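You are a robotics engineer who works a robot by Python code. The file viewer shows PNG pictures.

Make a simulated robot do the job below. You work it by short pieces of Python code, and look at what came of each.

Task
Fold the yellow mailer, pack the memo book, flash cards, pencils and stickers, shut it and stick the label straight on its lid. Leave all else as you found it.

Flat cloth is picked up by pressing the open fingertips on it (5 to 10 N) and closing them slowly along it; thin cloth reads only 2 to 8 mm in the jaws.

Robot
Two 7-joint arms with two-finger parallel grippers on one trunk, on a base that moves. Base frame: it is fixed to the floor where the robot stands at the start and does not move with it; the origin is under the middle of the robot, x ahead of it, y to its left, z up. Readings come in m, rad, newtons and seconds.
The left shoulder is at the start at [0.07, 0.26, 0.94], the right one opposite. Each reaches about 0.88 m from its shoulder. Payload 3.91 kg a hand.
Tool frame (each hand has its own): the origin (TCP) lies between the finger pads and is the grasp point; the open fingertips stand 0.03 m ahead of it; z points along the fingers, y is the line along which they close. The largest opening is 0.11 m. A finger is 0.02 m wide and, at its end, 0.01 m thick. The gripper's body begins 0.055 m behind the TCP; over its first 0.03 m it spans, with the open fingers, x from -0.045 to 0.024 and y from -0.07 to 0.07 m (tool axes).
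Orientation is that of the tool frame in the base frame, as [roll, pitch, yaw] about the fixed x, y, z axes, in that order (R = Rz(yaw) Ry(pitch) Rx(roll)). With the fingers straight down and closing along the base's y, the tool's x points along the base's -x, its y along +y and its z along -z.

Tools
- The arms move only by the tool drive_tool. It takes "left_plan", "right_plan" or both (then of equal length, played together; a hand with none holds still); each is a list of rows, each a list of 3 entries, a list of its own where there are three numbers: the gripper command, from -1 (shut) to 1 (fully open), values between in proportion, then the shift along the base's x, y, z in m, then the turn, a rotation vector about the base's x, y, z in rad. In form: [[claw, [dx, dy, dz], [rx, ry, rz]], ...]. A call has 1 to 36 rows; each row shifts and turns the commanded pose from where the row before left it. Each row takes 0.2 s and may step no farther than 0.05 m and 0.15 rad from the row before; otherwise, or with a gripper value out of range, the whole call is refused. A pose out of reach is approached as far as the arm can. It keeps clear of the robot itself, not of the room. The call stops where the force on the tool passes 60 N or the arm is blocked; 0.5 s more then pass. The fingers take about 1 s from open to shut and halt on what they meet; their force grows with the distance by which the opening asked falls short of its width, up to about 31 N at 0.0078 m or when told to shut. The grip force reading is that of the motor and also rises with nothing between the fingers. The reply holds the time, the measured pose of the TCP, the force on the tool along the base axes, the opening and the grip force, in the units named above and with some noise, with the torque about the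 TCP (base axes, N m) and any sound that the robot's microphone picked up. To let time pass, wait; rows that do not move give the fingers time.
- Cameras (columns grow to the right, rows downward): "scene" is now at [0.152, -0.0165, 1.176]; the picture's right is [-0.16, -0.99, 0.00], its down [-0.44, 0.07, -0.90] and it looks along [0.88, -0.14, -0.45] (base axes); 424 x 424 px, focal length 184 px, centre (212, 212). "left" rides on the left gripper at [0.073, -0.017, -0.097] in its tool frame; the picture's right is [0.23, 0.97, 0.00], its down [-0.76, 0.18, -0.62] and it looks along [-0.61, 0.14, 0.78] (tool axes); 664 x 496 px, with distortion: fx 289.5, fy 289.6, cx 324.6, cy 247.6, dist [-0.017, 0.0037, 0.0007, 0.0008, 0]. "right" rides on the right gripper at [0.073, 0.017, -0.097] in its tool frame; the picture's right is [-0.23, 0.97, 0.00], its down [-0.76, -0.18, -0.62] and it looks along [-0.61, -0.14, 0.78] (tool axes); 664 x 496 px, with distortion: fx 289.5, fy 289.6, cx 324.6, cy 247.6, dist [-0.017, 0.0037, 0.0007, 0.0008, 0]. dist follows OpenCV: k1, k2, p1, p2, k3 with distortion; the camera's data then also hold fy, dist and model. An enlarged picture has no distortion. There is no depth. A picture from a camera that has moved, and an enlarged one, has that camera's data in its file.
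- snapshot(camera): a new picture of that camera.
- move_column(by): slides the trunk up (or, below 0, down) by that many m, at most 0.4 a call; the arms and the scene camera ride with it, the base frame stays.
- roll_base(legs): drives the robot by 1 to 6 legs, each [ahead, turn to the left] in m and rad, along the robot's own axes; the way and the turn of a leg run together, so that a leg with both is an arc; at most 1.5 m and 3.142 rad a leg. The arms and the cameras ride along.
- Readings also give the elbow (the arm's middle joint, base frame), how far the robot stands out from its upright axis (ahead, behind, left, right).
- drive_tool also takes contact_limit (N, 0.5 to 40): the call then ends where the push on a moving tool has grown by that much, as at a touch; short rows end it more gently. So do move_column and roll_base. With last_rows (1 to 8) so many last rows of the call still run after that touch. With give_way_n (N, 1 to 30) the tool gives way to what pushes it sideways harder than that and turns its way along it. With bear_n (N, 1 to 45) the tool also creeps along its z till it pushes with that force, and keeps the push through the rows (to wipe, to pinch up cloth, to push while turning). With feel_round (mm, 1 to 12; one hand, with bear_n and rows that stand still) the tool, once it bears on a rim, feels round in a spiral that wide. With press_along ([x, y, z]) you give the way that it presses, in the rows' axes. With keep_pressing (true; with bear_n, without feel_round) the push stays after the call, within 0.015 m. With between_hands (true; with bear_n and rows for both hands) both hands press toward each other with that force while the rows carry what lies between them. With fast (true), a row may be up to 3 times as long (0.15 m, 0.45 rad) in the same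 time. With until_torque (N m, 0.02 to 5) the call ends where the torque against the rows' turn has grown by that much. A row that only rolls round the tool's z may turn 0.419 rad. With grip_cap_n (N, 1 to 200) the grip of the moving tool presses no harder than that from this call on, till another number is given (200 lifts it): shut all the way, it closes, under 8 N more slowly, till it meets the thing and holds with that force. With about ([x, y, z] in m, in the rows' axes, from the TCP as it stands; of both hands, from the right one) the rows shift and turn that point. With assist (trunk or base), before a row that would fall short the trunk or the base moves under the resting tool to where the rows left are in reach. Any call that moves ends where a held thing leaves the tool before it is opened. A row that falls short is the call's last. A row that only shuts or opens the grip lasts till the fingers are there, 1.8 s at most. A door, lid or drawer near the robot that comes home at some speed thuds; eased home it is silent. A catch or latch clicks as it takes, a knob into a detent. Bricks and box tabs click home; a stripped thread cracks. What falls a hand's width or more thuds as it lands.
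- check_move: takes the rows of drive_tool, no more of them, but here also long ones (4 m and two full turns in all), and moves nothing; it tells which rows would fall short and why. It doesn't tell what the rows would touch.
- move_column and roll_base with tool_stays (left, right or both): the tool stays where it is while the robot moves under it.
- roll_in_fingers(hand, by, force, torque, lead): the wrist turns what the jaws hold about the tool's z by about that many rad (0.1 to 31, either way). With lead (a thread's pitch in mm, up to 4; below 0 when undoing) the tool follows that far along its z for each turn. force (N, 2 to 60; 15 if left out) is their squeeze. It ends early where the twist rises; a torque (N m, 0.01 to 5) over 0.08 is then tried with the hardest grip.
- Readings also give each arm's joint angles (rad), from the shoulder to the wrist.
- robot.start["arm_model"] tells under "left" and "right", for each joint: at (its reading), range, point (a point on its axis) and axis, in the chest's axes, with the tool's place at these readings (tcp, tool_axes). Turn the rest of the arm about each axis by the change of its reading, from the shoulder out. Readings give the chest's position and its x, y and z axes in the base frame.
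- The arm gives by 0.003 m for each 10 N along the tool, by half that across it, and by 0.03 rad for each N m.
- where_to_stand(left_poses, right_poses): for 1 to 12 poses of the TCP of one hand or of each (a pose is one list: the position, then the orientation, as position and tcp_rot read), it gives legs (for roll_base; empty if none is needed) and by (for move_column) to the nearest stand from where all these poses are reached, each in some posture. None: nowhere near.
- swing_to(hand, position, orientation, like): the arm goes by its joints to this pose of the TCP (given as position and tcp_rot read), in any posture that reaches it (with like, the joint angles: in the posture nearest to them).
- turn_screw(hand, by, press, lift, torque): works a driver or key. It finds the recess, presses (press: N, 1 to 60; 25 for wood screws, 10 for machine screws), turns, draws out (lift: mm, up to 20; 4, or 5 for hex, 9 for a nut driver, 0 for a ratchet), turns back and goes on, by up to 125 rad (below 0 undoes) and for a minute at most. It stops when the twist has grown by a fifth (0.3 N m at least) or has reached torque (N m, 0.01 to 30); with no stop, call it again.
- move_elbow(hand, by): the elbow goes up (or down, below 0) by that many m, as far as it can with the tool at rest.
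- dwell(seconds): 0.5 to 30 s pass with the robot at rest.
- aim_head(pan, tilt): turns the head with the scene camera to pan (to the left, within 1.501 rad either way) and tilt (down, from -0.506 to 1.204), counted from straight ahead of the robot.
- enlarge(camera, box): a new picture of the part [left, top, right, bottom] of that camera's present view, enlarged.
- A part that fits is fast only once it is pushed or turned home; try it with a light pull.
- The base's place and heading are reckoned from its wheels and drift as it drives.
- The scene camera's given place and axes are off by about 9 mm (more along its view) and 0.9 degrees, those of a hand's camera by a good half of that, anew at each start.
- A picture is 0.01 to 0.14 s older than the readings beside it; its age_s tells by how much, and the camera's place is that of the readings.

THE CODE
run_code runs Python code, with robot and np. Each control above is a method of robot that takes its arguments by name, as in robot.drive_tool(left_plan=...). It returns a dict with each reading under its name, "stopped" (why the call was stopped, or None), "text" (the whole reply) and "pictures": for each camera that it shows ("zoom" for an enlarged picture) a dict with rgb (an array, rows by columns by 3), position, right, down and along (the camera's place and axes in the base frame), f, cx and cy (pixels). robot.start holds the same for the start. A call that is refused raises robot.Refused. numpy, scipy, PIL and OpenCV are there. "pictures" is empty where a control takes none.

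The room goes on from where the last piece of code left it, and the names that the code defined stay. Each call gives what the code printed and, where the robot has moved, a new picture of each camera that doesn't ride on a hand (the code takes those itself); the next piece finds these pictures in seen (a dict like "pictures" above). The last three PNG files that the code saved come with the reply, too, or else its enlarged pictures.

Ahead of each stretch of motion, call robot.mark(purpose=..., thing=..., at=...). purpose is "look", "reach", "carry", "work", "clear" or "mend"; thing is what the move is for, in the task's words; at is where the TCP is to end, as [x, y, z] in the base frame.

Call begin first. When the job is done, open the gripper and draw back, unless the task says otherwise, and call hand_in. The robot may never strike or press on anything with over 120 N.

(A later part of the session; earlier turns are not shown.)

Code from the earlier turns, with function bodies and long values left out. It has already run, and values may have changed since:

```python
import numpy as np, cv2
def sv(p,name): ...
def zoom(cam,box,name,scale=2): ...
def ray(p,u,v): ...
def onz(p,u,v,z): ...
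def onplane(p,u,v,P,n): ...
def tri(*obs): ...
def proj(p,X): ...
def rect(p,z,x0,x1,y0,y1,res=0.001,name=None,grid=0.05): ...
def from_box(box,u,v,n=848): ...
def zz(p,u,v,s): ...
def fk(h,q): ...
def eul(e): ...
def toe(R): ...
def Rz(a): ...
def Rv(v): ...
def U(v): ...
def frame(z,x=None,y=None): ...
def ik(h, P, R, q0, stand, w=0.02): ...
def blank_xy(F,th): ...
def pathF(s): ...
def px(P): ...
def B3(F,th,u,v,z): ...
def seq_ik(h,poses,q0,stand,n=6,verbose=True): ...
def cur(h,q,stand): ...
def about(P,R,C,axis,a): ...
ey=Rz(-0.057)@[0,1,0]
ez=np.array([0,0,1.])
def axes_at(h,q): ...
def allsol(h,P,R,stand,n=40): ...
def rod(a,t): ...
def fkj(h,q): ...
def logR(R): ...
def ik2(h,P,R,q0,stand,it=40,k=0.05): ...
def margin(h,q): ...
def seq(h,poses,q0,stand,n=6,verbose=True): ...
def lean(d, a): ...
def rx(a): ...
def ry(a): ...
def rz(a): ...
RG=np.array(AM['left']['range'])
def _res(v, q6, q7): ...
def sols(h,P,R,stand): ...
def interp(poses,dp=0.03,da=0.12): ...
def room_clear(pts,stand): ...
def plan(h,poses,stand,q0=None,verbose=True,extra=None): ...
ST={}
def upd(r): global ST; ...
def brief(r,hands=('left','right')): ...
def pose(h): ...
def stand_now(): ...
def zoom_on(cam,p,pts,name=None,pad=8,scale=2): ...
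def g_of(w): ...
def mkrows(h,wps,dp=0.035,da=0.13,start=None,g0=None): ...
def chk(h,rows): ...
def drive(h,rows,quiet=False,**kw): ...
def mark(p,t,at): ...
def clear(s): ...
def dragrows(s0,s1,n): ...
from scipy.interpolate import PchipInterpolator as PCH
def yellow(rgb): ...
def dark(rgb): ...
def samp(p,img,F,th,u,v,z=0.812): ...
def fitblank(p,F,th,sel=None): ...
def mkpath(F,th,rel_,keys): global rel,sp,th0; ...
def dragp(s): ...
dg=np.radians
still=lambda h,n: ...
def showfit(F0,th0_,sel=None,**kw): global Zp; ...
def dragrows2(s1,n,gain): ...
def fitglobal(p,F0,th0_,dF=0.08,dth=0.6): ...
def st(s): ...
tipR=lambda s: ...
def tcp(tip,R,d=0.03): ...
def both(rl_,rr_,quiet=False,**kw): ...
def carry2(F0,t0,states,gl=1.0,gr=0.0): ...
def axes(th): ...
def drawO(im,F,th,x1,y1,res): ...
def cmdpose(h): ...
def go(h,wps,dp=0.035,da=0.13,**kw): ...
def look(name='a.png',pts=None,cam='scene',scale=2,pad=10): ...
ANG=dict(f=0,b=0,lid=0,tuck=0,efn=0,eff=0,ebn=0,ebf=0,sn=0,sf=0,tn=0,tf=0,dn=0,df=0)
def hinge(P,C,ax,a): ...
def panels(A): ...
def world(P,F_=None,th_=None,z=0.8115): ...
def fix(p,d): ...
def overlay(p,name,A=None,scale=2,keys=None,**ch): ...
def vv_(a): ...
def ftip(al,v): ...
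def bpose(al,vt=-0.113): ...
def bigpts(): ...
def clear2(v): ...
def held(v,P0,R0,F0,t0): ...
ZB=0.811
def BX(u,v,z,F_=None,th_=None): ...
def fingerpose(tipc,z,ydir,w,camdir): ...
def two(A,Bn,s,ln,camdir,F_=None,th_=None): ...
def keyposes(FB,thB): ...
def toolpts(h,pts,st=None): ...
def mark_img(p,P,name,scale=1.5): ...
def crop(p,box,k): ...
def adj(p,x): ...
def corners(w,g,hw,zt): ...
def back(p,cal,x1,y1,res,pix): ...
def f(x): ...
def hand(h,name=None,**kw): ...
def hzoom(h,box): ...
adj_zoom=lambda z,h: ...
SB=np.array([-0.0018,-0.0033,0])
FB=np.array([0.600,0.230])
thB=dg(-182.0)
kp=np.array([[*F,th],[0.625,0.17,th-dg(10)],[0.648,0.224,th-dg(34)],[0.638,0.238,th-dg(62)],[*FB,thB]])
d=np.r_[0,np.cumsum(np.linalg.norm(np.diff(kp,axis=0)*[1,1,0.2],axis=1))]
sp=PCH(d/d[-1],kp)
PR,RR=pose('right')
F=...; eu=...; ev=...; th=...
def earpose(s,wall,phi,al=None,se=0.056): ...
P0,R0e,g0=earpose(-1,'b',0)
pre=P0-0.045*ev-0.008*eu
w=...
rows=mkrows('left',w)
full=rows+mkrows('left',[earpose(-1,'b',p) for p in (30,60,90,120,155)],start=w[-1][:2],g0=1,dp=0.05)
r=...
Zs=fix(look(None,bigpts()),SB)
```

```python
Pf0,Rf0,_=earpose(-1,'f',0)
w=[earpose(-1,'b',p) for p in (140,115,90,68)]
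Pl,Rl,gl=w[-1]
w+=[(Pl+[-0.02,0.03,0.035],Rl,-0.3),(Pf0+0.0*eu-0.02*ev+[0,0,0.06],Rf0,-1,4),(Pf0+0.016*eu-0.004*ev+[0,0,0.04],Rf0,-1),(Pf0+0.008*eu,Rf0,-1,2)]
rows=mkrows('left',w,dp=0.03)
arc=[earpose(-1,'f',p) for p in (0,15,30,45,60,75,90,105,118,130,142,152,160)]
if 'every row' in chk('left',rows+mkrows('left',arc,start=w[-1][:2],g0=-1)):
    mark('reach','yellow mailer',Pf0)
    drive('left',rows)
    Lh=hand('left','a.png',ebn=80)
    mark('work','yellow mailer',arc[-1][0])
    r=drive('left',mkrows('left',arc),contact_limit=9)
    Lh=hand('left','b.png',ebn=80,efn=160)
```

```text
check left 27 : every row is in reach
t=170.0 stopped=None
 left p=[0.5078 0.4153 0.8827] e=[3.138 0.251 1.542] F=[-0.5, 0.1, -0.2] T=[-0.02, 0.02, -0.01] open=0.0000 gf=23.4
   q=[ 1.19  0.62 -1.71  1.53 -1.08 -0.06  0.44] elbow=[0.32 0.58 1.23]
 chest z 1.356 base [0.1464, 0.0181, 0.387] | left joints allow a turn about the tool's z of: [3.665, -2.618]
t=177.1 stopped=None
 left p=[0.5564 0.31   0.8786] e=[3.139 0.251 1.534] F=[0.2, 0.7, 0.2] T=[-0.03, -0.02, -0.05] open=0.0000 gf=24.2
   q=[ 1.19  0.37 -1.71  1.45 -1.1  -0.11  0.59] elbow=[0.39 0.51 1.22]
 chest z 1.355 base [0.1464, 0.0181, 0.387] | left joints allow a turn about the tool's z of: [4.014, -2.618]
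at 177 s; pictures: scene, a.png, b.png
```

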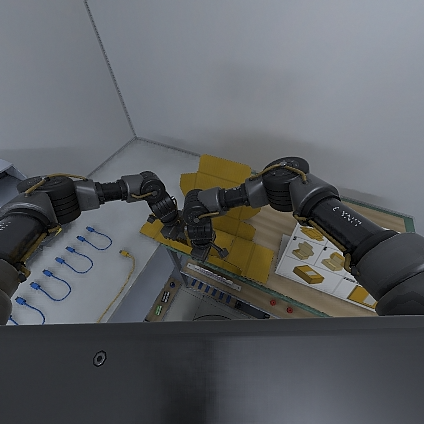

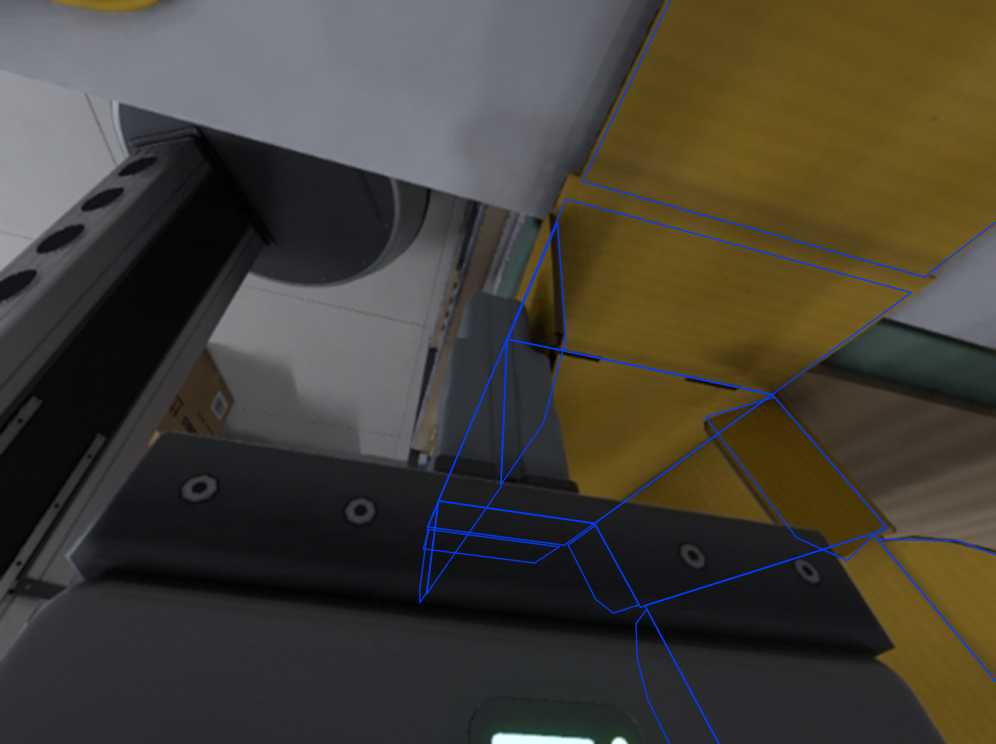

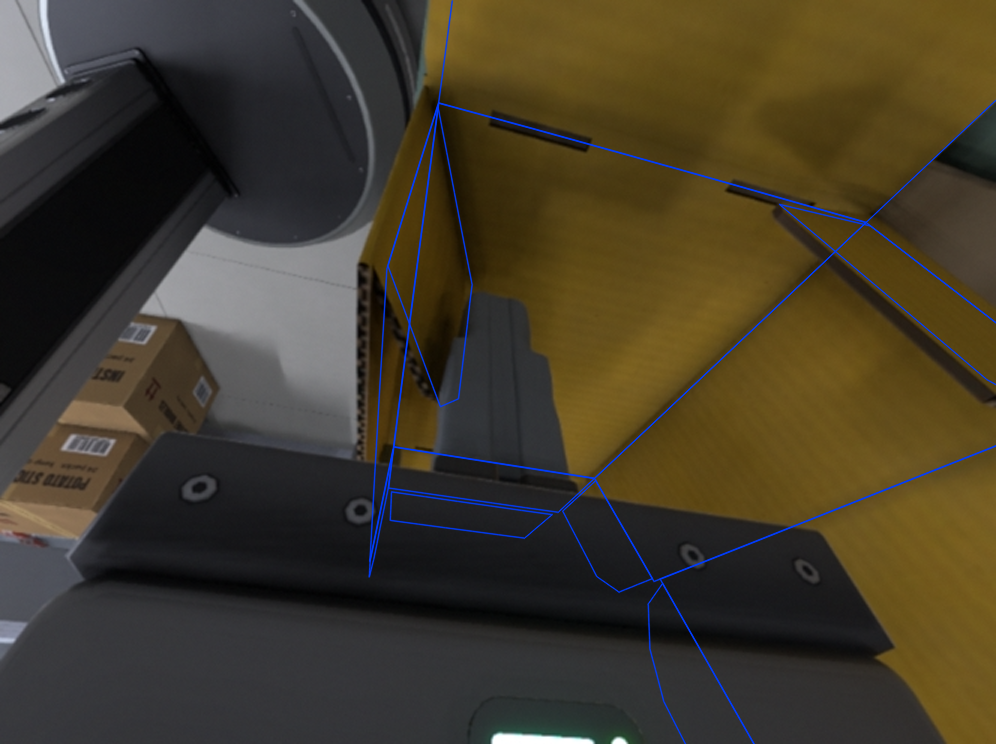

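```python
BD=np.array([[0.548,-0.092,0.812],[0.697,-0.090,1.073],[0.706,-0.512,1.073],[0.557,-0.514,0.812]])
def dboard(P):
    P=np.atleast_2d(P); a=BD[1]-BD[0]; b=BD[3]-BD[0]
    s=np.clip((P-BD[0])@a/(a@a),0,1); t=np.clip((P-BD[0])@b/(b@b),0,1)
    return np.linalg.norm(P-BD[0]-s[:,None]*a-t[:,None]*b,axis=1)
def spheres(h,q,stand,w=0.11):
    p,R,pts,J=fkj(h,np.array(q)); ax=J[3:].T; S=[]
    for t in np.linspace(0,1,5): S.append([*(pts[1]+(pts[3]-pts[1])*t),0.075])
    for t in np.linspace(0.15,0.85,6): S.append([*(pts[3]+(pts[4]-pts[3])*t),0.052])
    for k in (-1,1): S.append([*(pts[3]+k*0.03*ax[3]),0.075]); S.append([*(pts[4]+k*0.02*ax[4]),0.055]); S.append([*(pts[5]+k*0.018*ax[5]),0.05])
    for zz_ in (-0.15,-0.12): S.append([*(p+R@[0,0,zz_]),0.04])
    for y in (-.045,0,.045): S.append([*(p+R@[0,y,-0.08]),0.03])
    S.append([*(p+R@[-0.025,0,-0.08]),0.022]); S.append([*(p+R@[0.078,0.017*(1 if h=='right' else -1),-0.10]),0.024])
    S=np.array(S); S[:,:3]=S[:,:3]@Rz(stand[2]).T+[stand[0],stand[1],stand[3]]; return S
def bclear(h,q,stand=None):
    S=spheres(h,q,stand or stand_now()); d=dboard(S[:,:3])-S[:,3]; return round(float(d.min()),3),int(d.argmin())
def predict(h,poses,q0=None,k=0.01,verbose=True):
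    stand=stand_now(); q=np.array(ST[h+'_joint angles'] if q0 is None else q0); path,idx=interp([pose(h)]+[p[:2] for p in poses]) if q0 is None else interp([p[:2] for p in poses]); mn=(9,0)
    for i,(P,R) in enumerate(path):
        q,ep,er,pts=ik2(h,P,R,q,stand,it=10,k=k); c=bclear(h,q); mn=min(mn,c)
        if verbose and i in idx: print(idx.index(i),'err %.3f'%(ep+0.1*er),np.round(q,2),'elbow',np.round(pts[3],2),'board',c)
    print('least board clearance',mn); return q
def earpose(s,wall,phi,al=None,se=0.056,ln=None):
    eu_,ev_=axes(th); k=1 if wall=='f' else -1; ph=dg(phi)
    if al is None: al=ANG[wall]+np.interp(phi,[0,50,90,155],[0,7,3,-4])
    al=dg(al); e=k*np.cos(al)*eu_+np.sin(al)*ez; m=k*np.sin(al)*eu_-np.cos(al)*ez
    d=s*ev_*np.cos(ph)-m*np.sin(ph); n=m*np.cos(ph)+s*ev_*np.sin(ph); nh=U(n*[1,1,0])
    r=np.interp(phi,[70,110],[0.074,0.028]); c=BX(k*0.0795,s*0.119,0)+r*e+se*d
    zt=ZB+np.interp(phi,[0,60,110,155],[0.033,0.04,0.04,0.034])
    if wall=='f':
        rad=0.0015+np.interp(phi,[60,110],[0.015,0.009])*abs(nh@eu_)+0.010*abs(nh@ev_); c=c+rad*nh; c[2]=zt
        R=frame(lean(-s*ev_,0.1 if ln is None else ln),x=s*ev_); return tcp(c,R),R,-1
    rad=0.0015+0.006*abs(nh@eu_)+0.009*abs(nh@ev_); c=c+rad*nh; c[2]=zt
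    return fingerpose(c,lean(-s*ev_,0.1 if ln is None else ln),eu_,np.interp(phi,[0,30,90],[0.11,0.11,0.055]),s*ev_)
A0=dict(ANG); ANG['f']=67
Pb,Rb,_=earpose(1,'b',0,ln=0.0)
seqR=[earpose(1,'f',p) for p in (0,60,110,160)]+[(Pb+0.04*ev+[0,0,0.06],Rb),(Pb+0.04*ev-0.008*eu,Rb)]+[earpose(1,'b',p,ln=0.0) for p in (0,60,110,160)]
print(bclear('right',ST['right_joint angles'])); predict('right',seqR); ANG['f']=90
```

```text
(0.11, 11)
0 err 0.000 [ 1.28 -0.13 -1.96  1.44 -1.24 -0.21  2.02] elbow [0.61 0.01 1.24] board (0.111, 11)
1 err 0.000 [ 1.22  0.19 -2.06  2.05 -1.13 -0.62  2.21] elbow [ 0.65 -0.11  1.21] board (0.05, 11)
2 err 0.000 [ 1.27  0.28 -2.01  1.93 -1.07 -0.49  2.01] elbow [ 0.67 -0.13  1.23] board (0.066, 11)
3 err 0.000 [ 1.29  0.19 -1.97  1.74 -1.06 -0.38  1.92] elbow [ 0.66 -0.1   1.24] board (0.072, 11)
4 err 0.000 [ 1.27  0.07 -1.96  1.65 -1.08 -0.37  1.96] elbow [ 0.64 -0.06  1.23] board (0.07, 11)
5 err 0.000 [ 1.46  0.46 -1.99  1.8  -1.13 -0.2   1.74] elbow [ 0.69 -0.19  1.3 ] board (0.019, 23)
6 err 0.000 [ 1.35  0.43 -2.03  1.63 -1.03 -0.24  1.61] elbow [ 0.68 -0.19  1.26] board (0.002, 23)
7 err 0.000 [ 1.34  0.33 -2.01  1.56 -1.06 -0.21  1.65] elbow [ 0.68 -0.15  1.26] board (0.042, 23)
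8 err 0.000 [ 1.33  0.27 -1.99  1.65 -1.1  -0.27  1.78] elbow [ 0.67 -0.13  1.25] board (0.07, 23)
9 err 0.000 [ 1.32  0.15 -1.97  1.54 -1.13 -0.23  1.81] elbow [ 0.66 -0.08  1.25] board (0.082, 11)
10 err 0.000 [ 1.32  0.05 -1.98  1.3  -1.1  -0.13  1.69] elbow [ 0.65 -0.05  1.25] board (0.087, 11)
least board clearance (0.002, 23)
at 177 s; pictures: none, as the robot has not moved
```

```python
ANG.update(ebn=82,efn=80)
PL,RL=pose('left')
tipL=BX(0.005,-0.035,0.0035)
mark('reach','yellow mailer',tcp(tipL,RL))
go('left',[(earpose(-1,'f',140,al=90,ln=0.25)[0]+[0,0,0.005],RL),(tcp(BX(0.02,-0.05,0.035),RL),RL,None,2),(tcp(tipL+[0,0,0.007],RL),RL,None,3)],quiet=True)
go('left',[(tcp(tipL-[0,0,0.008],RL),RL)],dp=0.004,contact_limit=4,quiet=True)
drive('left',still('left',4),bear_n=16,press_along=[0,0,-1],keep_pressing=True)
ANG['f']=67
PR,RR=cmdpose('right'); Pf0,Rf0,_=earpose(1,'f',0)
mark('reach','yellow mailer',Pf0)
w=[(PR+0.012*eu+[0,0,0.003],RR,g_of(0.05),4),(PR+0.016*eu+[0,0,0.05],RR,None,2),(Pf0+0.012*eu+[0,0,0.062],Rf0,-1,6)]
rows=mkrows('right',w,start=(PR,RR))
if 'every row' in chk('right',rows): drive('right',rows)
Rh=hand('right','a.png'); Zs=fix(look(None,bigpts()),SB); overlay(Zs,'b.png'); print(bclear('right',ST['right_joint angles']))
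```

```text
t=181.1 stopped=None
 left p=[0.598  0.2726 0.843 ] e=[3.14  0.254 1.533] F=[-2.9, -0.1, 15.8] T=[0.03, 0.1, -0.02] open=0.0000 gf=23.5
   q=[ 1.15  0.18 -1.73  1.14 -1.05 -0.06  0.49] elbow=[0.42 0.45 1.2 ]
 chest z 1.356 base [0.1464, 0.0181, 0.387] | left joints allow a turn about the tool's z of: [4.014, -2.967]
check right 12 : every row is in reach
t=184.2 stopped=None
 right p=[0.4578 0.0582 0.9368] e=[ 3.138  0.095 -1.607] F=[-0.3, -0.1, -0.1] T=[0.0, -0.01, 0.0] open=0.0000 gf=22.4
   q=[ 1.38  0.12 -2.03  2.24 -1.23 -0.52  2.49] elbow=[ 0.66 -0.07  1.26]
 chest z 1.352 base [0.1464, 0.0181, 0.387] | right joints allow a turn about the tool's z of: [0.524, -5.411]
(0.096, 11)
at 184 s; pictures: scene, a.png, b.png
```

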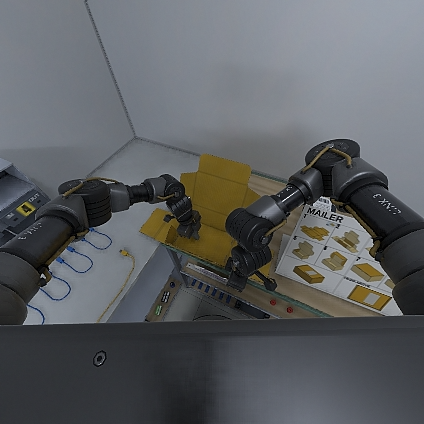

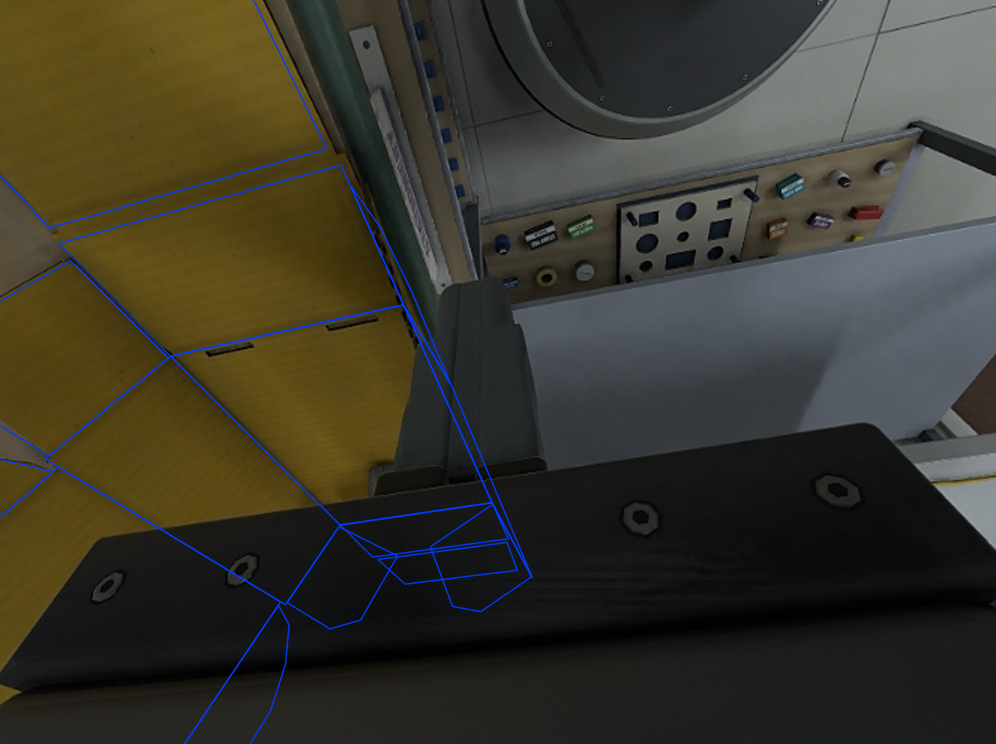

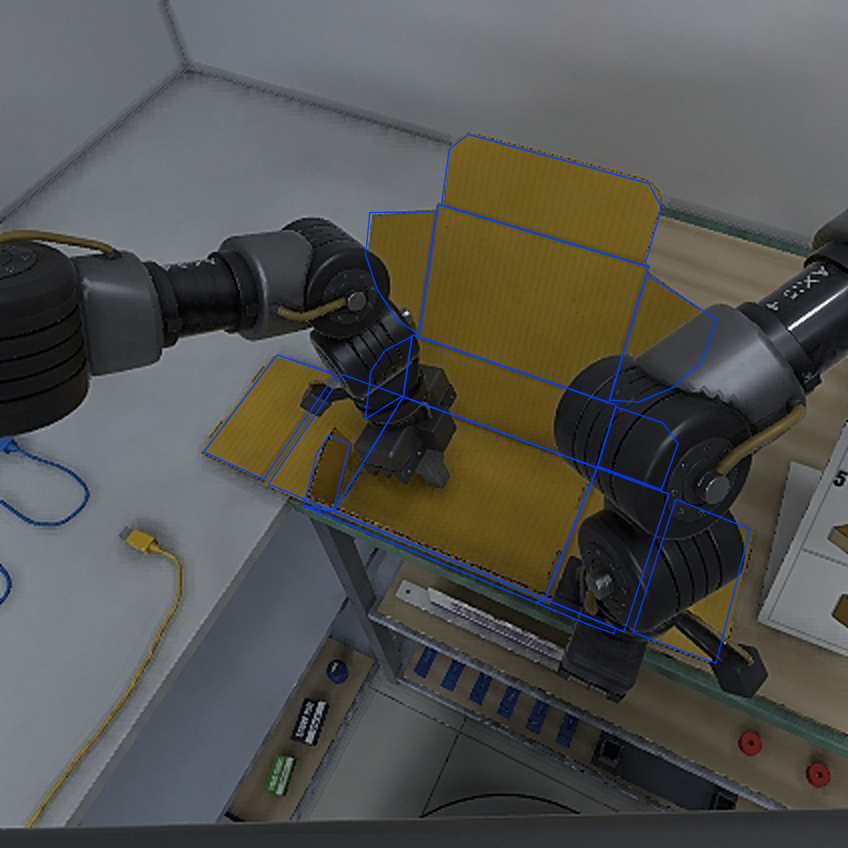

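```python
ANG['f']=70
Pb,Rb,_=earpose(1,'b',0,ln=0.0)
Rpe=frame(lean(-eu,0.15),x=eu); Ppe=BX(-0.05,0.119,0.085)
seqR=[earpose(1,'f',p) for p in (0,60,110,160)]+[(Pb+[0,0,0.06],Rb)]+[earpose(1,'b',p,ln=0.0) for p in (0,60,110,160)]+[(Ppe+[0,0,0.05],Rpe),(Ppe,Rpe)]
plan('right',[p[:2] for p in seqR],stand_now())
chk('right',mkrows('right',[p[:2] for p in seqR],dp=0.05,da=0.15))
```

```text
right 0 m 0.37 q [ 1.25  0.19 -2.09  2.05 -1.09 -0.6   2.21] elbow [ 0.65 -0.1   1.22] wrist [0.47 0.04 1.06]
right 1 m 0.46 q [ 1.35  0.25 -2.11  1.93 -0.98 -0.45  2.02] elbow [ 0.67 -0.12  1.25] wrist [0.53 0.05 1.07]
right 2 m 0.48 q [ 1.36  0.17 -2.06  1.75 -0.98 -0.34  1.95] elbow [ 0.66 -0.09  1.26] wrist [0.56 0.1  1.07]
right 3 m 0.45 q [ 1.33  0.04 -2.05  1.66 -1.01 -0.33  2.  ] elbow [ 0.64 -0.05  1.25] wrist [0.54 0.14 1.06]
right 4 m 0.45 q [ 1.54  0.32 -2.12  1.72 -1.02 -0.1   1.8 ] elbow [ 0.68 -0.14  1.32] wrist [0.66 0.05 1.12]
right 5 m 0.44 q [ 1.41  0.29 -2.13  1.58 -0.97 -0.16  1.7 ] elbow [ 0.68 -0.14  1.28] wrist [0.66 0.05 1.06]
right 6 m 0.42 q [ 1.42  0.23 -2.14  1.67 -0.98 -0.2   1.84] elbow [ 0.67 -0.11  1.28] wrist [0.62 0.07 1.07]
right 7 m 0.41 q [ 1.38  0.13 -2.06  1.56 -1.06 -0.18  1.85] elbow [ 0.66 -0.08  1.27] wrist [0.61 0.12 1.07]
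right 8 m 0.36 q [ 1.44 -0.01 -2.21  1.35 -0.92  0.    1.82] elbow [ 0.64 -0.03  1.28] wrist [0.63 0.16 1.07]
right 9 m 0.30 q [ 1.62  0.1  -2.23  1.71 -0.98 -0.17 -2.7 ] elbow [ 0.67 -0.06  1.35] wrist [0.62 0.11 1.13]
right 10 m 0.25 q [ 1.53  0.06 -2.3   1.61 -0.9  -0.2  -2.75] elbow [ 0.66 -0.05  1.32] wrist [0.62 0.11 1.08]
min margin -0.90 cost 1000002.7
check right 28 : right hand would fall short: row 26, 27 (row 26: joint 5, 7 at its end (1 is at the shoulder); short by 0.008 m and 0.14 rad; another posture of the arm reaches the last pose; with assist the robot looks for a place from which the rows are in reach)
at 184 s; pictures: scene
```

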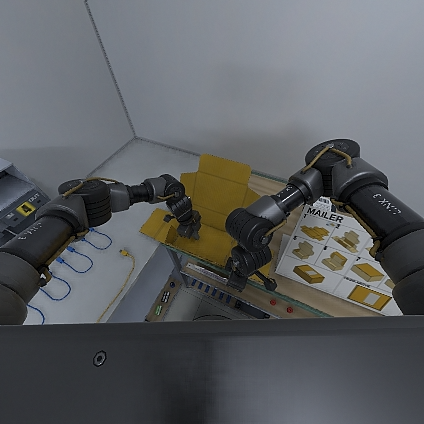

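```python
for t in (0.15,0.35,0.55,0.75):
    R=frame(lean(-eu,t),x=eu); Q,pts=sols('right',BX(-0.03,0.119,0.065),R,stand_now()); k=Q[:,6]>0
    m=np.minimum(Q-RG[:,0],RG[:,1]-Q).min(1)
    if k.any():
        j=np.where(k)[0][m[k].argmax()]; print(t,'m %.2f'%m[j],np.round(Q[j],2),np.round(pts[j][0],2),bclear('right',Q[j]))
for t in (0.35,0.55):
    R=frame(lean(-eu,t),x=eu)
    chk('right',mkrows('right',[p[:2] for p in seqR[:-2]]+[(BX(-0.04,0.119,0.13),R),(BX(-0.045,0.119,0.085),R),(BX(-0.03,0.119,0.065),R)],dp=0.05,da=0.15))
```

```text
0.15 m 0.19 [ 0.26 -0.01 -0.52  1.67 -0.02 -1.81  0.95] [ 0.42 -0.13  0.99] (0.11, 9)
0.35 m 0.28 [ 0.32  0.14 -0.8   1.73 -0.   -1.72  1.2 ] [ 0.45 -0.17  1.  ] (0.087, 14)
0.55 m 0.32 [ 0.48  0.27 -1.15  1.75 -0.03 -1.68  1.55] [ 0.51 -0.2   1.03] (0.055, 14)
0.75 m 0.30 [ 0.7   0.31 -1.55  1.74 -0.04 -1.71  1.9 ] [ 0.56 -0.18  1.07] (0.033, 14)
check right 29 : right hand would fall short: row 25, 26, 27 (row 25: joint 5, 7 at its end (1 is at the shoulder); short by 0.008 m and 0.14 rad; another posture of the arm reaches the last pose; with assist the robot looks for a place from which the rows are in reach)
check right 29 : right hand would fall short: row 24, 25, 26, 27 (row 24: joint 5, 7 at its end (1 is at the shoulder); short by 0.004 m and 0.07 rad; another posture of the arm reaches the last pose; with assist the robot looks for a place from which the rows are in reach)
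at 184 s; pictures: scene
```

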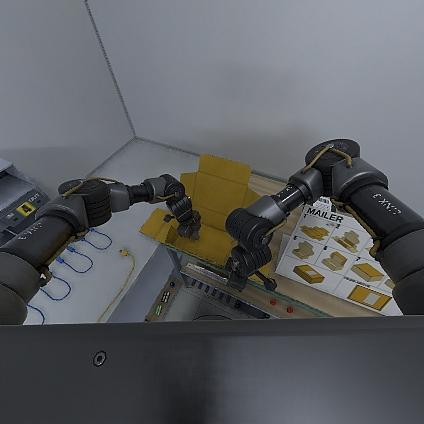

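```python
def selfmotion(h,P,R,q0=None):
    Q,pts=sols(h,P,R,stand_now()); q=np.array(ST[h+'_joint angles'] if q0 is None else q0)
    j=np.abs(Q-q).max(1).argmin(); seen_={j}; todo=[j]
    while todo:
        i=todo.pop()
        for n in np.where(np.abs(Q-Q[i]).max(1)<0.16)[0]:
            if n not in seen_: seen_.add(n); todo.append(n)
    I=sorted(seen_,key=lambda i:-pts[i,0,2])
    for i in I[::max(1,len(I)//14)]: print(np.round(Q[i],2),'elbow',np.round(pts[i,0],2),'m %.2f'%margin(h,Q[i]),bclear(h,Q[i]))
    return Q[I],pts[I]
Q,pts=selfmotion('right',*pose('right'))
j=np.abs(pts[:,0,2]-1.10).argmin(); print(Q[j])
Rpe=frame(lean(-eu,0.25),x=eu)
predict('right',[pose('right')]+seqR[:-2]+[(BX(-0.04,0.119,0.13),Rpe),(BX(-0.045,0.119,0.085),Rpe),(BX(-0.03,0.119,0.065),Rpe)],q0=Q[j]);
```

```text
[ 1.48  0.06 -2.18  2.24 -1.05 -0.51  2.5 ] elbow [ 0.66 -0.05  1.3 ] m 0.27 (0.134, 11)
[ 1.4846  0.0553 -2.1824  2.2386 -1.0486 -0.5129  2.5   ]
0 err 0.000 [ 1.48  0.06 -2.18  2.24 -1.05 -0.51  2.5 ] elbow [ 0.66 -0.05  1.3 ] board (0.133, 11)
1 err 0.000 [ 1.33  0.13 -2.21  2.06 -0.97 -0.58  2.24] elbow [ 0.66 -0.08  1.24] board (0.08, 11)
2 err 0.000 [ 1.38  0.23 -2.16  1.94 -0.93 -0.44  2.04] elbow [ 0.67 -0.11  1.26] board (0.095, 11)
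3 err 0.000 [ 1.39  0.15 -2.12  1.75 -0.94 -0.32  1.97] elbow [ 0.66 -0.09  1.27] board (0.098, 11)
4 err 0.000 [ 1.35  0.03 -2.09  1.66 -0.98 -0.31  2.02] elbow [ 0.64 -0.04  1.25] board (0.093, 11)
5 err 0.000 [ 1.53  0.32 -2.09  1.71 -1.04 -0.11  1.79] elbow [ 0.68 -0.15  1.32] board (0.05, 23)
6 err 0.000 [ 1.41  0.29 -2.12  1.58 -0.97 -0.16  1.7 ] elbow [ 0.68 -0.14  1.27] board (0.042, 23)
7 err 0.000 [ 1.4   0.25 -2.09  1.66 -1.02 -0.22  1.82] elbow [ 0.67 -0.12  1.27] board (0.07, 23)
8 err 0.000 [ 1.38  0.13 -2.06  1.56 -1.05 -0.18  1.85] elbow [ 0.66 -0.08  1.27] board (0.097, 11)
9 err 0.000 [ 1.37  0.03 -2.06  1.32 -1.04 -0.08  1.74] elbow [ 0.64 -0.04  1.26] board (0.099, 11)
10 err 0.067 [ 1.04  0.29 -1.36  1.5  -1.44 -0.7   2.98] elbow [ 0.64 -0.15  1.17] board (0.027, 11)
11 err 0.040 [ 0.96  0.25 -1.33  1.44 -1.44 -0.82  2.98] elbow [ 0.62 -0.14  1.14] board (0.029, 4)
12 err 0.035 [ 0.89  0.23 -1.3   1.44 -1.44 -0.9   2.98] elbow [ 0.61 -0.14  1.12] board (0.028, 14)
least board clearance (0.026, 11)
at 184 s; pictures: none, as the robot has not moved
```

```python
Pf0,Rf0,_=earpose(1,'f',0)
arc=[earpose(1,'f',p) for p in (0,15,30,45,60,75,90,105,118,130,142,152,160)]
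go('right',[(Pf0+0.008*eu,Rf0)],dp=0.02,quiet=True)
mark('work','yellow mailer',arc[-1][0])
r=drive('right',mkrows('right',arc),contact_limit=9)
Rh=hand('right','a.png',eff=160,f=66); print(bclear('right',ST['right_joint angles']))
def earpose_b2(phi):
    P,R,g=earpose(1,'b',phi,ln=np.interp(phi,[0,70,140],[0.0,0.05,0.28])); return P,R@np.diag([-1.,-1,1]),g
Pb,Rb,_=earpose_b2(0)
Rmid=frame([0,0,-1],x=-eu)
w1=[earpose(1,'f',p) for p in (135,110,85)]+[(earpose(1,'f',85)[0]+[0,-0.012,0.07],Rz(0.4)@Rf0),(BX(0.0,0.16,0.15),Rmid,0.2),(Pb+[0,0,0.062]-0.004*eu,Rb,1)]
rows=mkrows('right',w1,da=0.15); chk('right',rows)
predict('right',w1+[earpose_b2(p) for p in (0,60,110,160)]+[(BX(-0.04,0.119,0.13),Rpe),(BX(-0.045,0.119,0.085),Rpe),(BX(-0.03,0.119,0.065),Rpe)]);
```

```text
t=194.2 stopped=None
 right p=[0.5379 0.1548 0.8769] e=[-3.136  0.101 -1.605] F=[0.1, -0.6, 0.5] T=[0.0, 0.03, 0.0] open=0.0000 gf=22.6
   q=[ 1.29  0.07 -1.99  1.66 -1.06 -0.36  1.98] elbow=[ 0.64 -0.06  1.24]
 chest z 1.353 base [0.1464, 0.0181, 0.387] | right joints allow a turn about the tool's z of: [1.222, -5.236]
(0.074, 11)
check right 25 : every row is in reach
0 err 0.000 [ 1.29  0.07 -1.99  1.67 -1.06 -0.36  1.98] elbow [ 0.64 -0.06  1.24] board (0.075, 11)
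1 err 0.000 [ 1.3   0.13 -1.99  1.68 -1.05 -0.35  1.93] elbow [ 0.65 -0.08  1.24] board (0.075, 11)
2 err 0.000 [ 1.31  0.19 -2.    1.74 -1.04 -0.36  1.92] elbow [ 0.66 -0.1   1.24] board (0.077, 11)
3 err 0.000 [ 1.31  0.24 -2.01  1.83 -1.04 -0.41  1.95] elbow [ 0.66 -0.12  1.24] board (0.074, 11)
4 err 0.000 [ 1.47  0.28 -1.99  2.   -1.1  -0.28  1.69] elbow [ 0.68 -0.13  1.3 ] board (0.104, 23)
5 err 0.000 [ 1.59  0.24 -2.11  1.92 -1.06 -0.15  0.48] elbow [ 0.68 -0.11  1.34] board (0.108, 21)
6 err 0.000 [ 1.62  0.27 -2.26  1.73 -0.89 -0.05 -1.3 ] elbow [ 0.68 -0.13  1.35] board (0.09, 13)
7 err 0.000 [ 1.47  0.25 -2.27  1.59 -0.85 -0.11 -1.38] elbow [ 0.68 -0.12  1.3 ] board (0.078, 13)
8 err 0.000 [ 1.46  0.24 -2.22  1.71 -0.87 -0.21 -1.28] elbow [ 0.68 -0.12  1.29] board (0.099, 13)
9 err 0.000 [ 1.42  0.23 -2.17  1.7  -0.78 -0.27 -1.32] elbow [ 0.67 -0.11  1.28] board (0.107, 8)
10 err 0.000 [ 1.38  0.23 -2.13  1.56 -0.68 -0.22 -1.45] elbow [ 0.67 -0.11  1.26] board (0.095, 11)
11 err 0.000 [ 1.66  0.   -2.34  1.78 -0.94 -0.27 -2.55] elbow [ 0.65 -0.03  1.36] board (0.132, 19)
12 err 0.000 [ 1.55  0.   -2.36  1.66 -0.91 -0.3  -2.63] elbow [ 0.65 -0.03  1.32] board (0.127, 19)
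13 err 0.000 [ 1.5  -0.02 -2.36  1.64 -0.91 -0.34 -2.62] elbow [ 0.65 -0.03  1.3 ] board (0.128, 19)
least board clearance (0.074, 11)
at 194 s; pictures: scene, a.png
```

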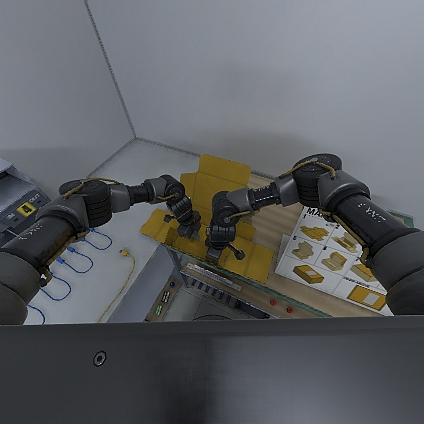

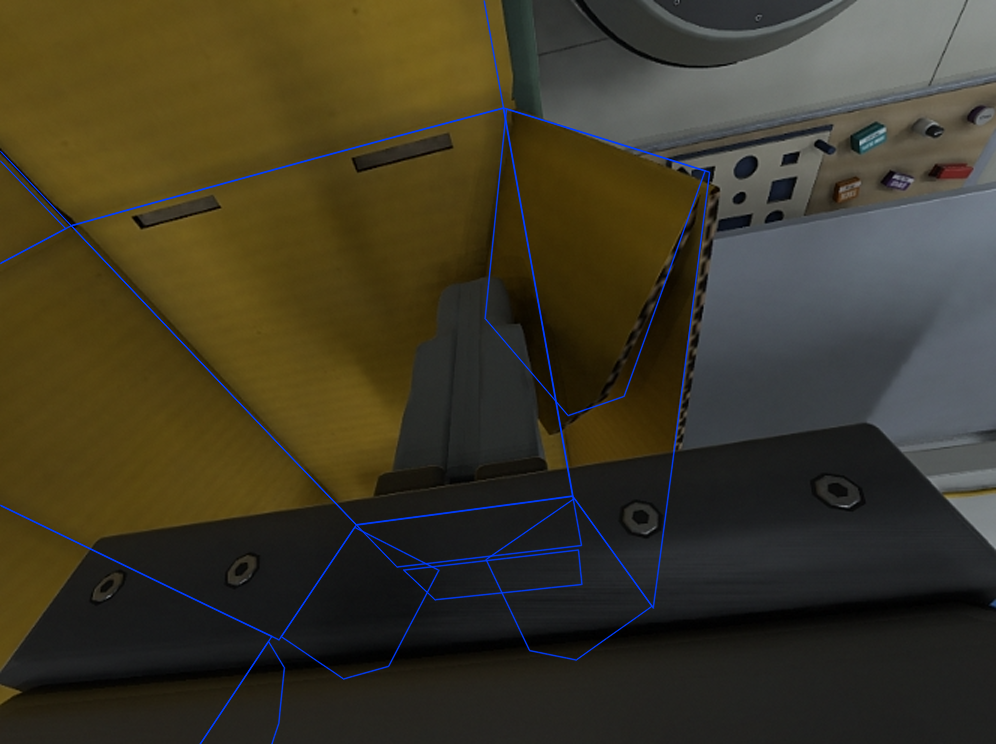

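```python
mark('reach','yellow mailer',Pb)
drive('right',rows); ANG['eff']=80
Rh=hand('right','a.png'); print(bclear('right',ST['right_joint angles']))
Zs=fix(look(None,bigpts()),SB); overlay(Zs,'b.png')
```

```text
t=199.8 stopped=None
 right p=[0.6597 0.0536 0.933 ] e=[ 3.138 -0.005  1.539] F=[-0.6, 0.2, 0.2] T=[-0.03, 0.0, 0.0] open=0.1101 gf=0.0
   q=[ 1.56  0.3  -2.16  1.71 -0.98 -0.1  -1.34] elbow=[ 0.69 -0.14  1.33]
 chest z 1.352 base [0.1464, 0.0181, 0.387] | right joints allow a turn about the tool's z of: [4.538, -1.745]
(0.088, 13)
at 200 s; pictures: scene, a.png, b.png
```

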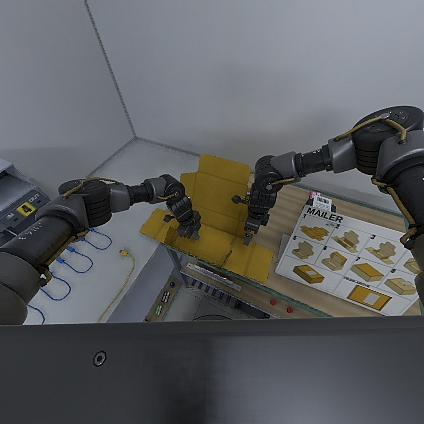

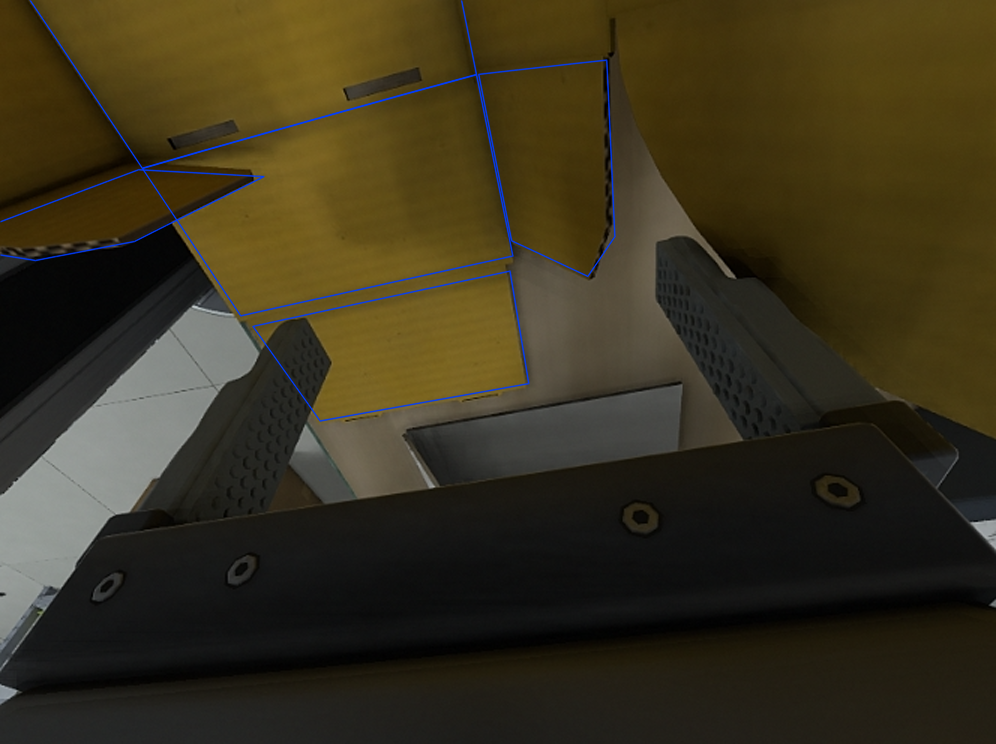

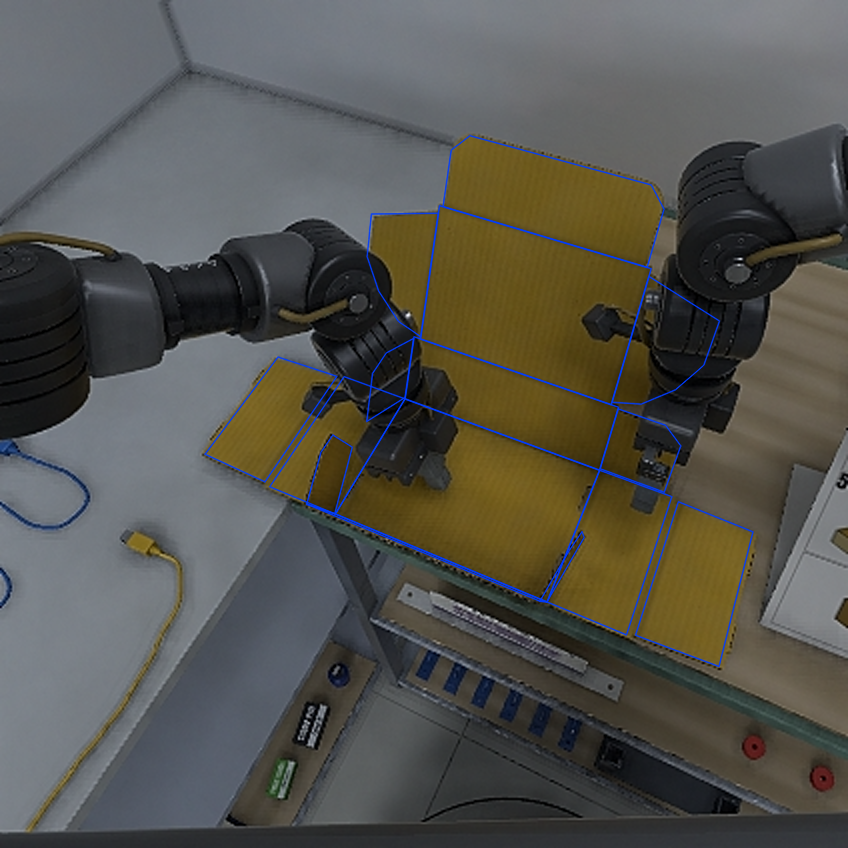

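```python
go('right',[(Pb-0.004*eu,Rb)],dp=0.02,quiet=True)
arc=[earpose_b2(p) for p in (0,12,24,36,48,60,72,84,96,108,120,130,140,150,158)]
mark('work','yellow mailer',arc[-1][0])
r=drive('right',mkrows('right',arc),contact_limit=8)
Rh=hand('right','a.png',ebf=160,b=58)
def earpinch(al,s=1,se=0.05,r=0.06,tilt=18,lift=0.0):
    eu_,ev_=axes(th); a=dg(al); e=-np.cos(a)*eu_+np.sin(a)*ez; d=np.sin(a)*eu_+np.cos(a)*ez
    z=-np.cos(dg(tilt))*e-np.sin(dg(tilt))*d
    return BX(-0.0795,s*0.119,0)+r*e+se*d-lift*z,frame(z,x=d)
if not r['stopped']:
    Pq,Rq=earpinch(62,lift=0.07); Pq=Pq+0.006*ev
    Pl,Rl,_=earpose_b2(75)
    w=[earpose_b2(p) for p in (135,110,90,75)]+[(Pl+[0,-0.008,0.065],Rz(0.35)@Rl,g_of(0.05)),(Pq+[0,0,0.012],Rq,g_of(0.045))]
    rows=mkrows('right',w,da=0.15)
    if 'every row' in chk('right',rows+mkrows('right',[earpinch(62),earpinch(90)],start=(w[-1][0],Rq))):
        mark('reach','yellow mailer',earpinch(62)[0]); drive('right',rows); ANG['ebf']=82
        Rh=hand('right','b.png'); Zs=fix(look(None,bigpts()),SB); overlay(Zs,'c.png')
```

```text
t=206.9 stopped=None
 right p=[0.6309 0.1489 0.8731] e=[ 3.14  -0.278  1.527] F=[0.1, -0.7, 0.0] T=[-0.01, -0.01, -0.04] open=0.0546 gf=0.1
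   q=[ 1.36  0.24 -2.09  1.57 -0.72 -0.25 -1.45] elbow=[ 0.67 -0.11  1.26]
 chest z 1.352 base [0.1464, 0.0181, 0.387] | right joints allow a turn about the tool's z of: [4.887, -1.745]
check right 23 : every row is in reach
t=210.7 stopped=None
 right p=[0.6722 0.1026 0.9686] e=[ 3.137 -0.174  3.107] F=[0.0, -0.1, -0.4] T=[-0.02, -0.01, 0.01] open=0.0445 gf=0.1
   q=[ 1.7   0.16 -2.32  1.52 -0.8   0.33 -2.9 ] elbow=[ 0.68 -0.09  1.38]
 chest z 1.352 base [0.1464, 0.0181, 0.387] | right joints allow a turn about the tool's z of: [6.109, -0.175]
at 211 s; pictures: scene, a.png, b.png, c.png
```

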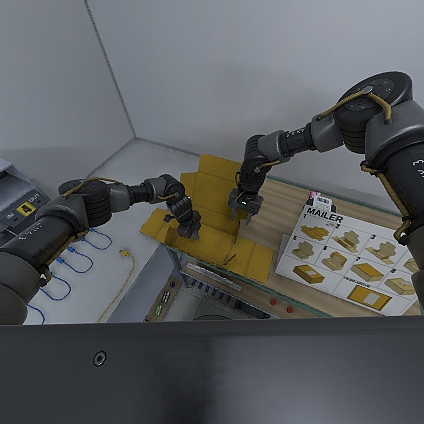

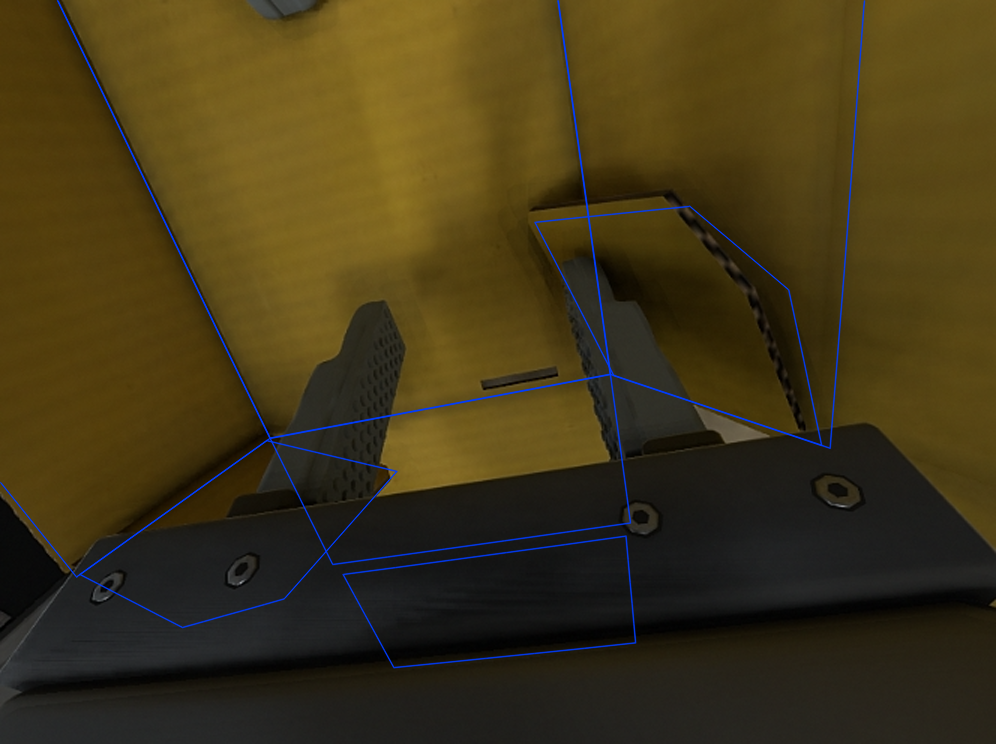

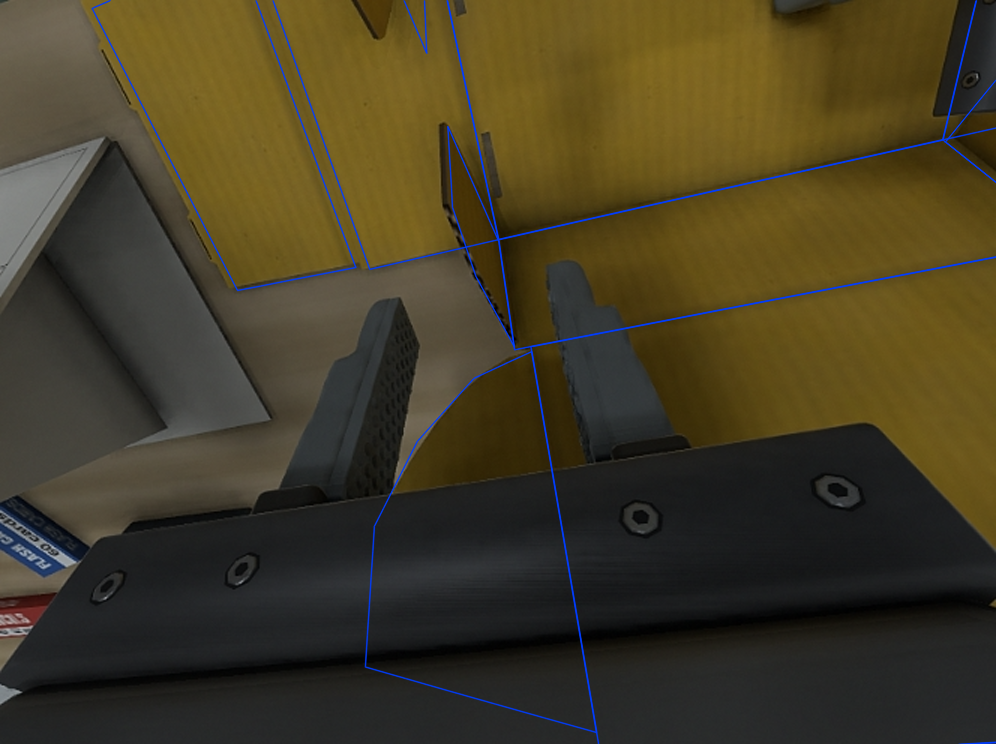

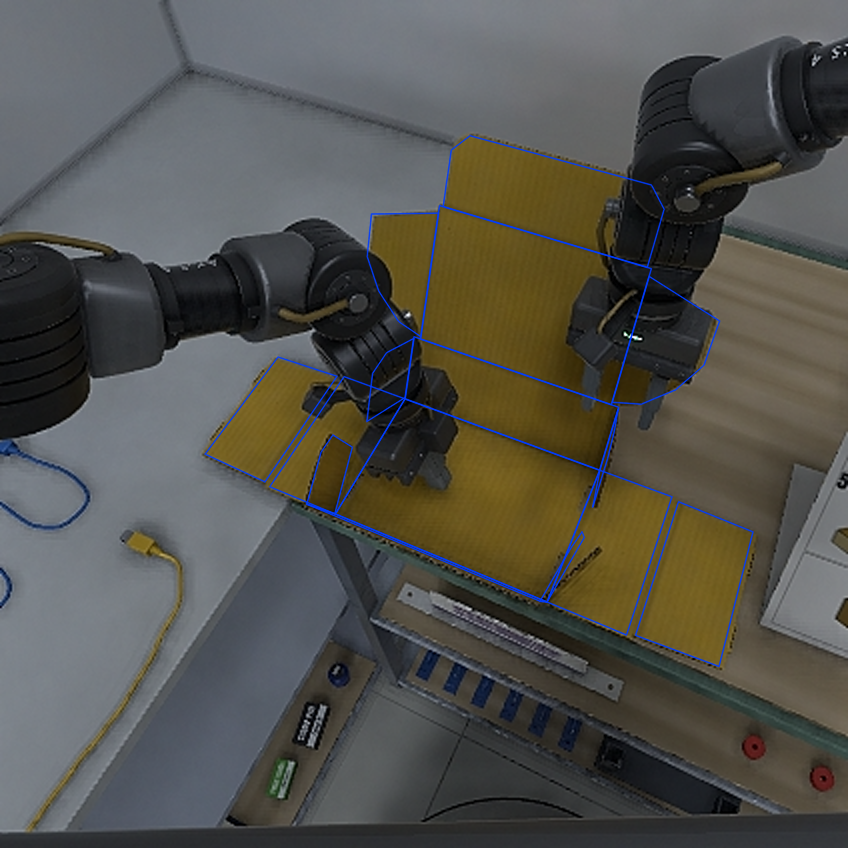

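```python
ANG['eff']=62
P62,R62=earpinch(62)
mark('reach','yellow mailer',P62)
go('right',[(P62+0.006*ev,R62)],dp=0.02,quiet=True)
drive('right',mkrows('right',[(P62,R62,-1,5)])+[[-1,[0,0,0],[0,0,0]]]*2)
mark('work','yellow mailer',earpinch(80)[0])
r=drive('right',mkrows('right',[earpinch(a) for a in (66,70,75,80)],start=(P62,R62)),contact_limit=15)
ANG.update(b=80,ebf=90)
Rh=hand('right','b.png'); Zs=fix(look(None,bigpts()),SB); overlay(Zs,'c.png'); Lh=hand('left','a.png')
```

```text
t=213.8 stopped=None
 right p=[0.6584 0.1101 0.8869] e=[ 3.14  -0.178  3.107] F=[-1.5, -1.8, 2.1] T=[-0.04, 0.07, -0.08] open=0.0023 gf=31.0
   q=[ 1.52  0.09 -2.36  1.36 -0.74  0.27 -2.95] elbow=[ 0.67 -0.06  1.31]
 chest z 1.352 base [0.1464, 0.0181, 0.387] | right joints allow a turn about the tool's z of: [6.283, -0.175]
t=215.2 stopped=None
 right p=[0.6368 0.1108 0.8796] e=[3.14  0.141 3.111] F=[-1.1, -3.7, 2.6] T=[0.01, -0.07, -0.13] open=0.0023 gf=31.1
   q=[ 1.52  0.03 -2.35  1.59 -0.84 -0.2  -2.73] elbow=[ 0.66 -0.04  1.31]
 chest z 1.352 base [0.1465, 0.0181, 0.387] | right joints allow a turn about the tool's z of: [6.109, -0.349]
at 215 s; pictures: scene, b.png, c.png, a.png
```

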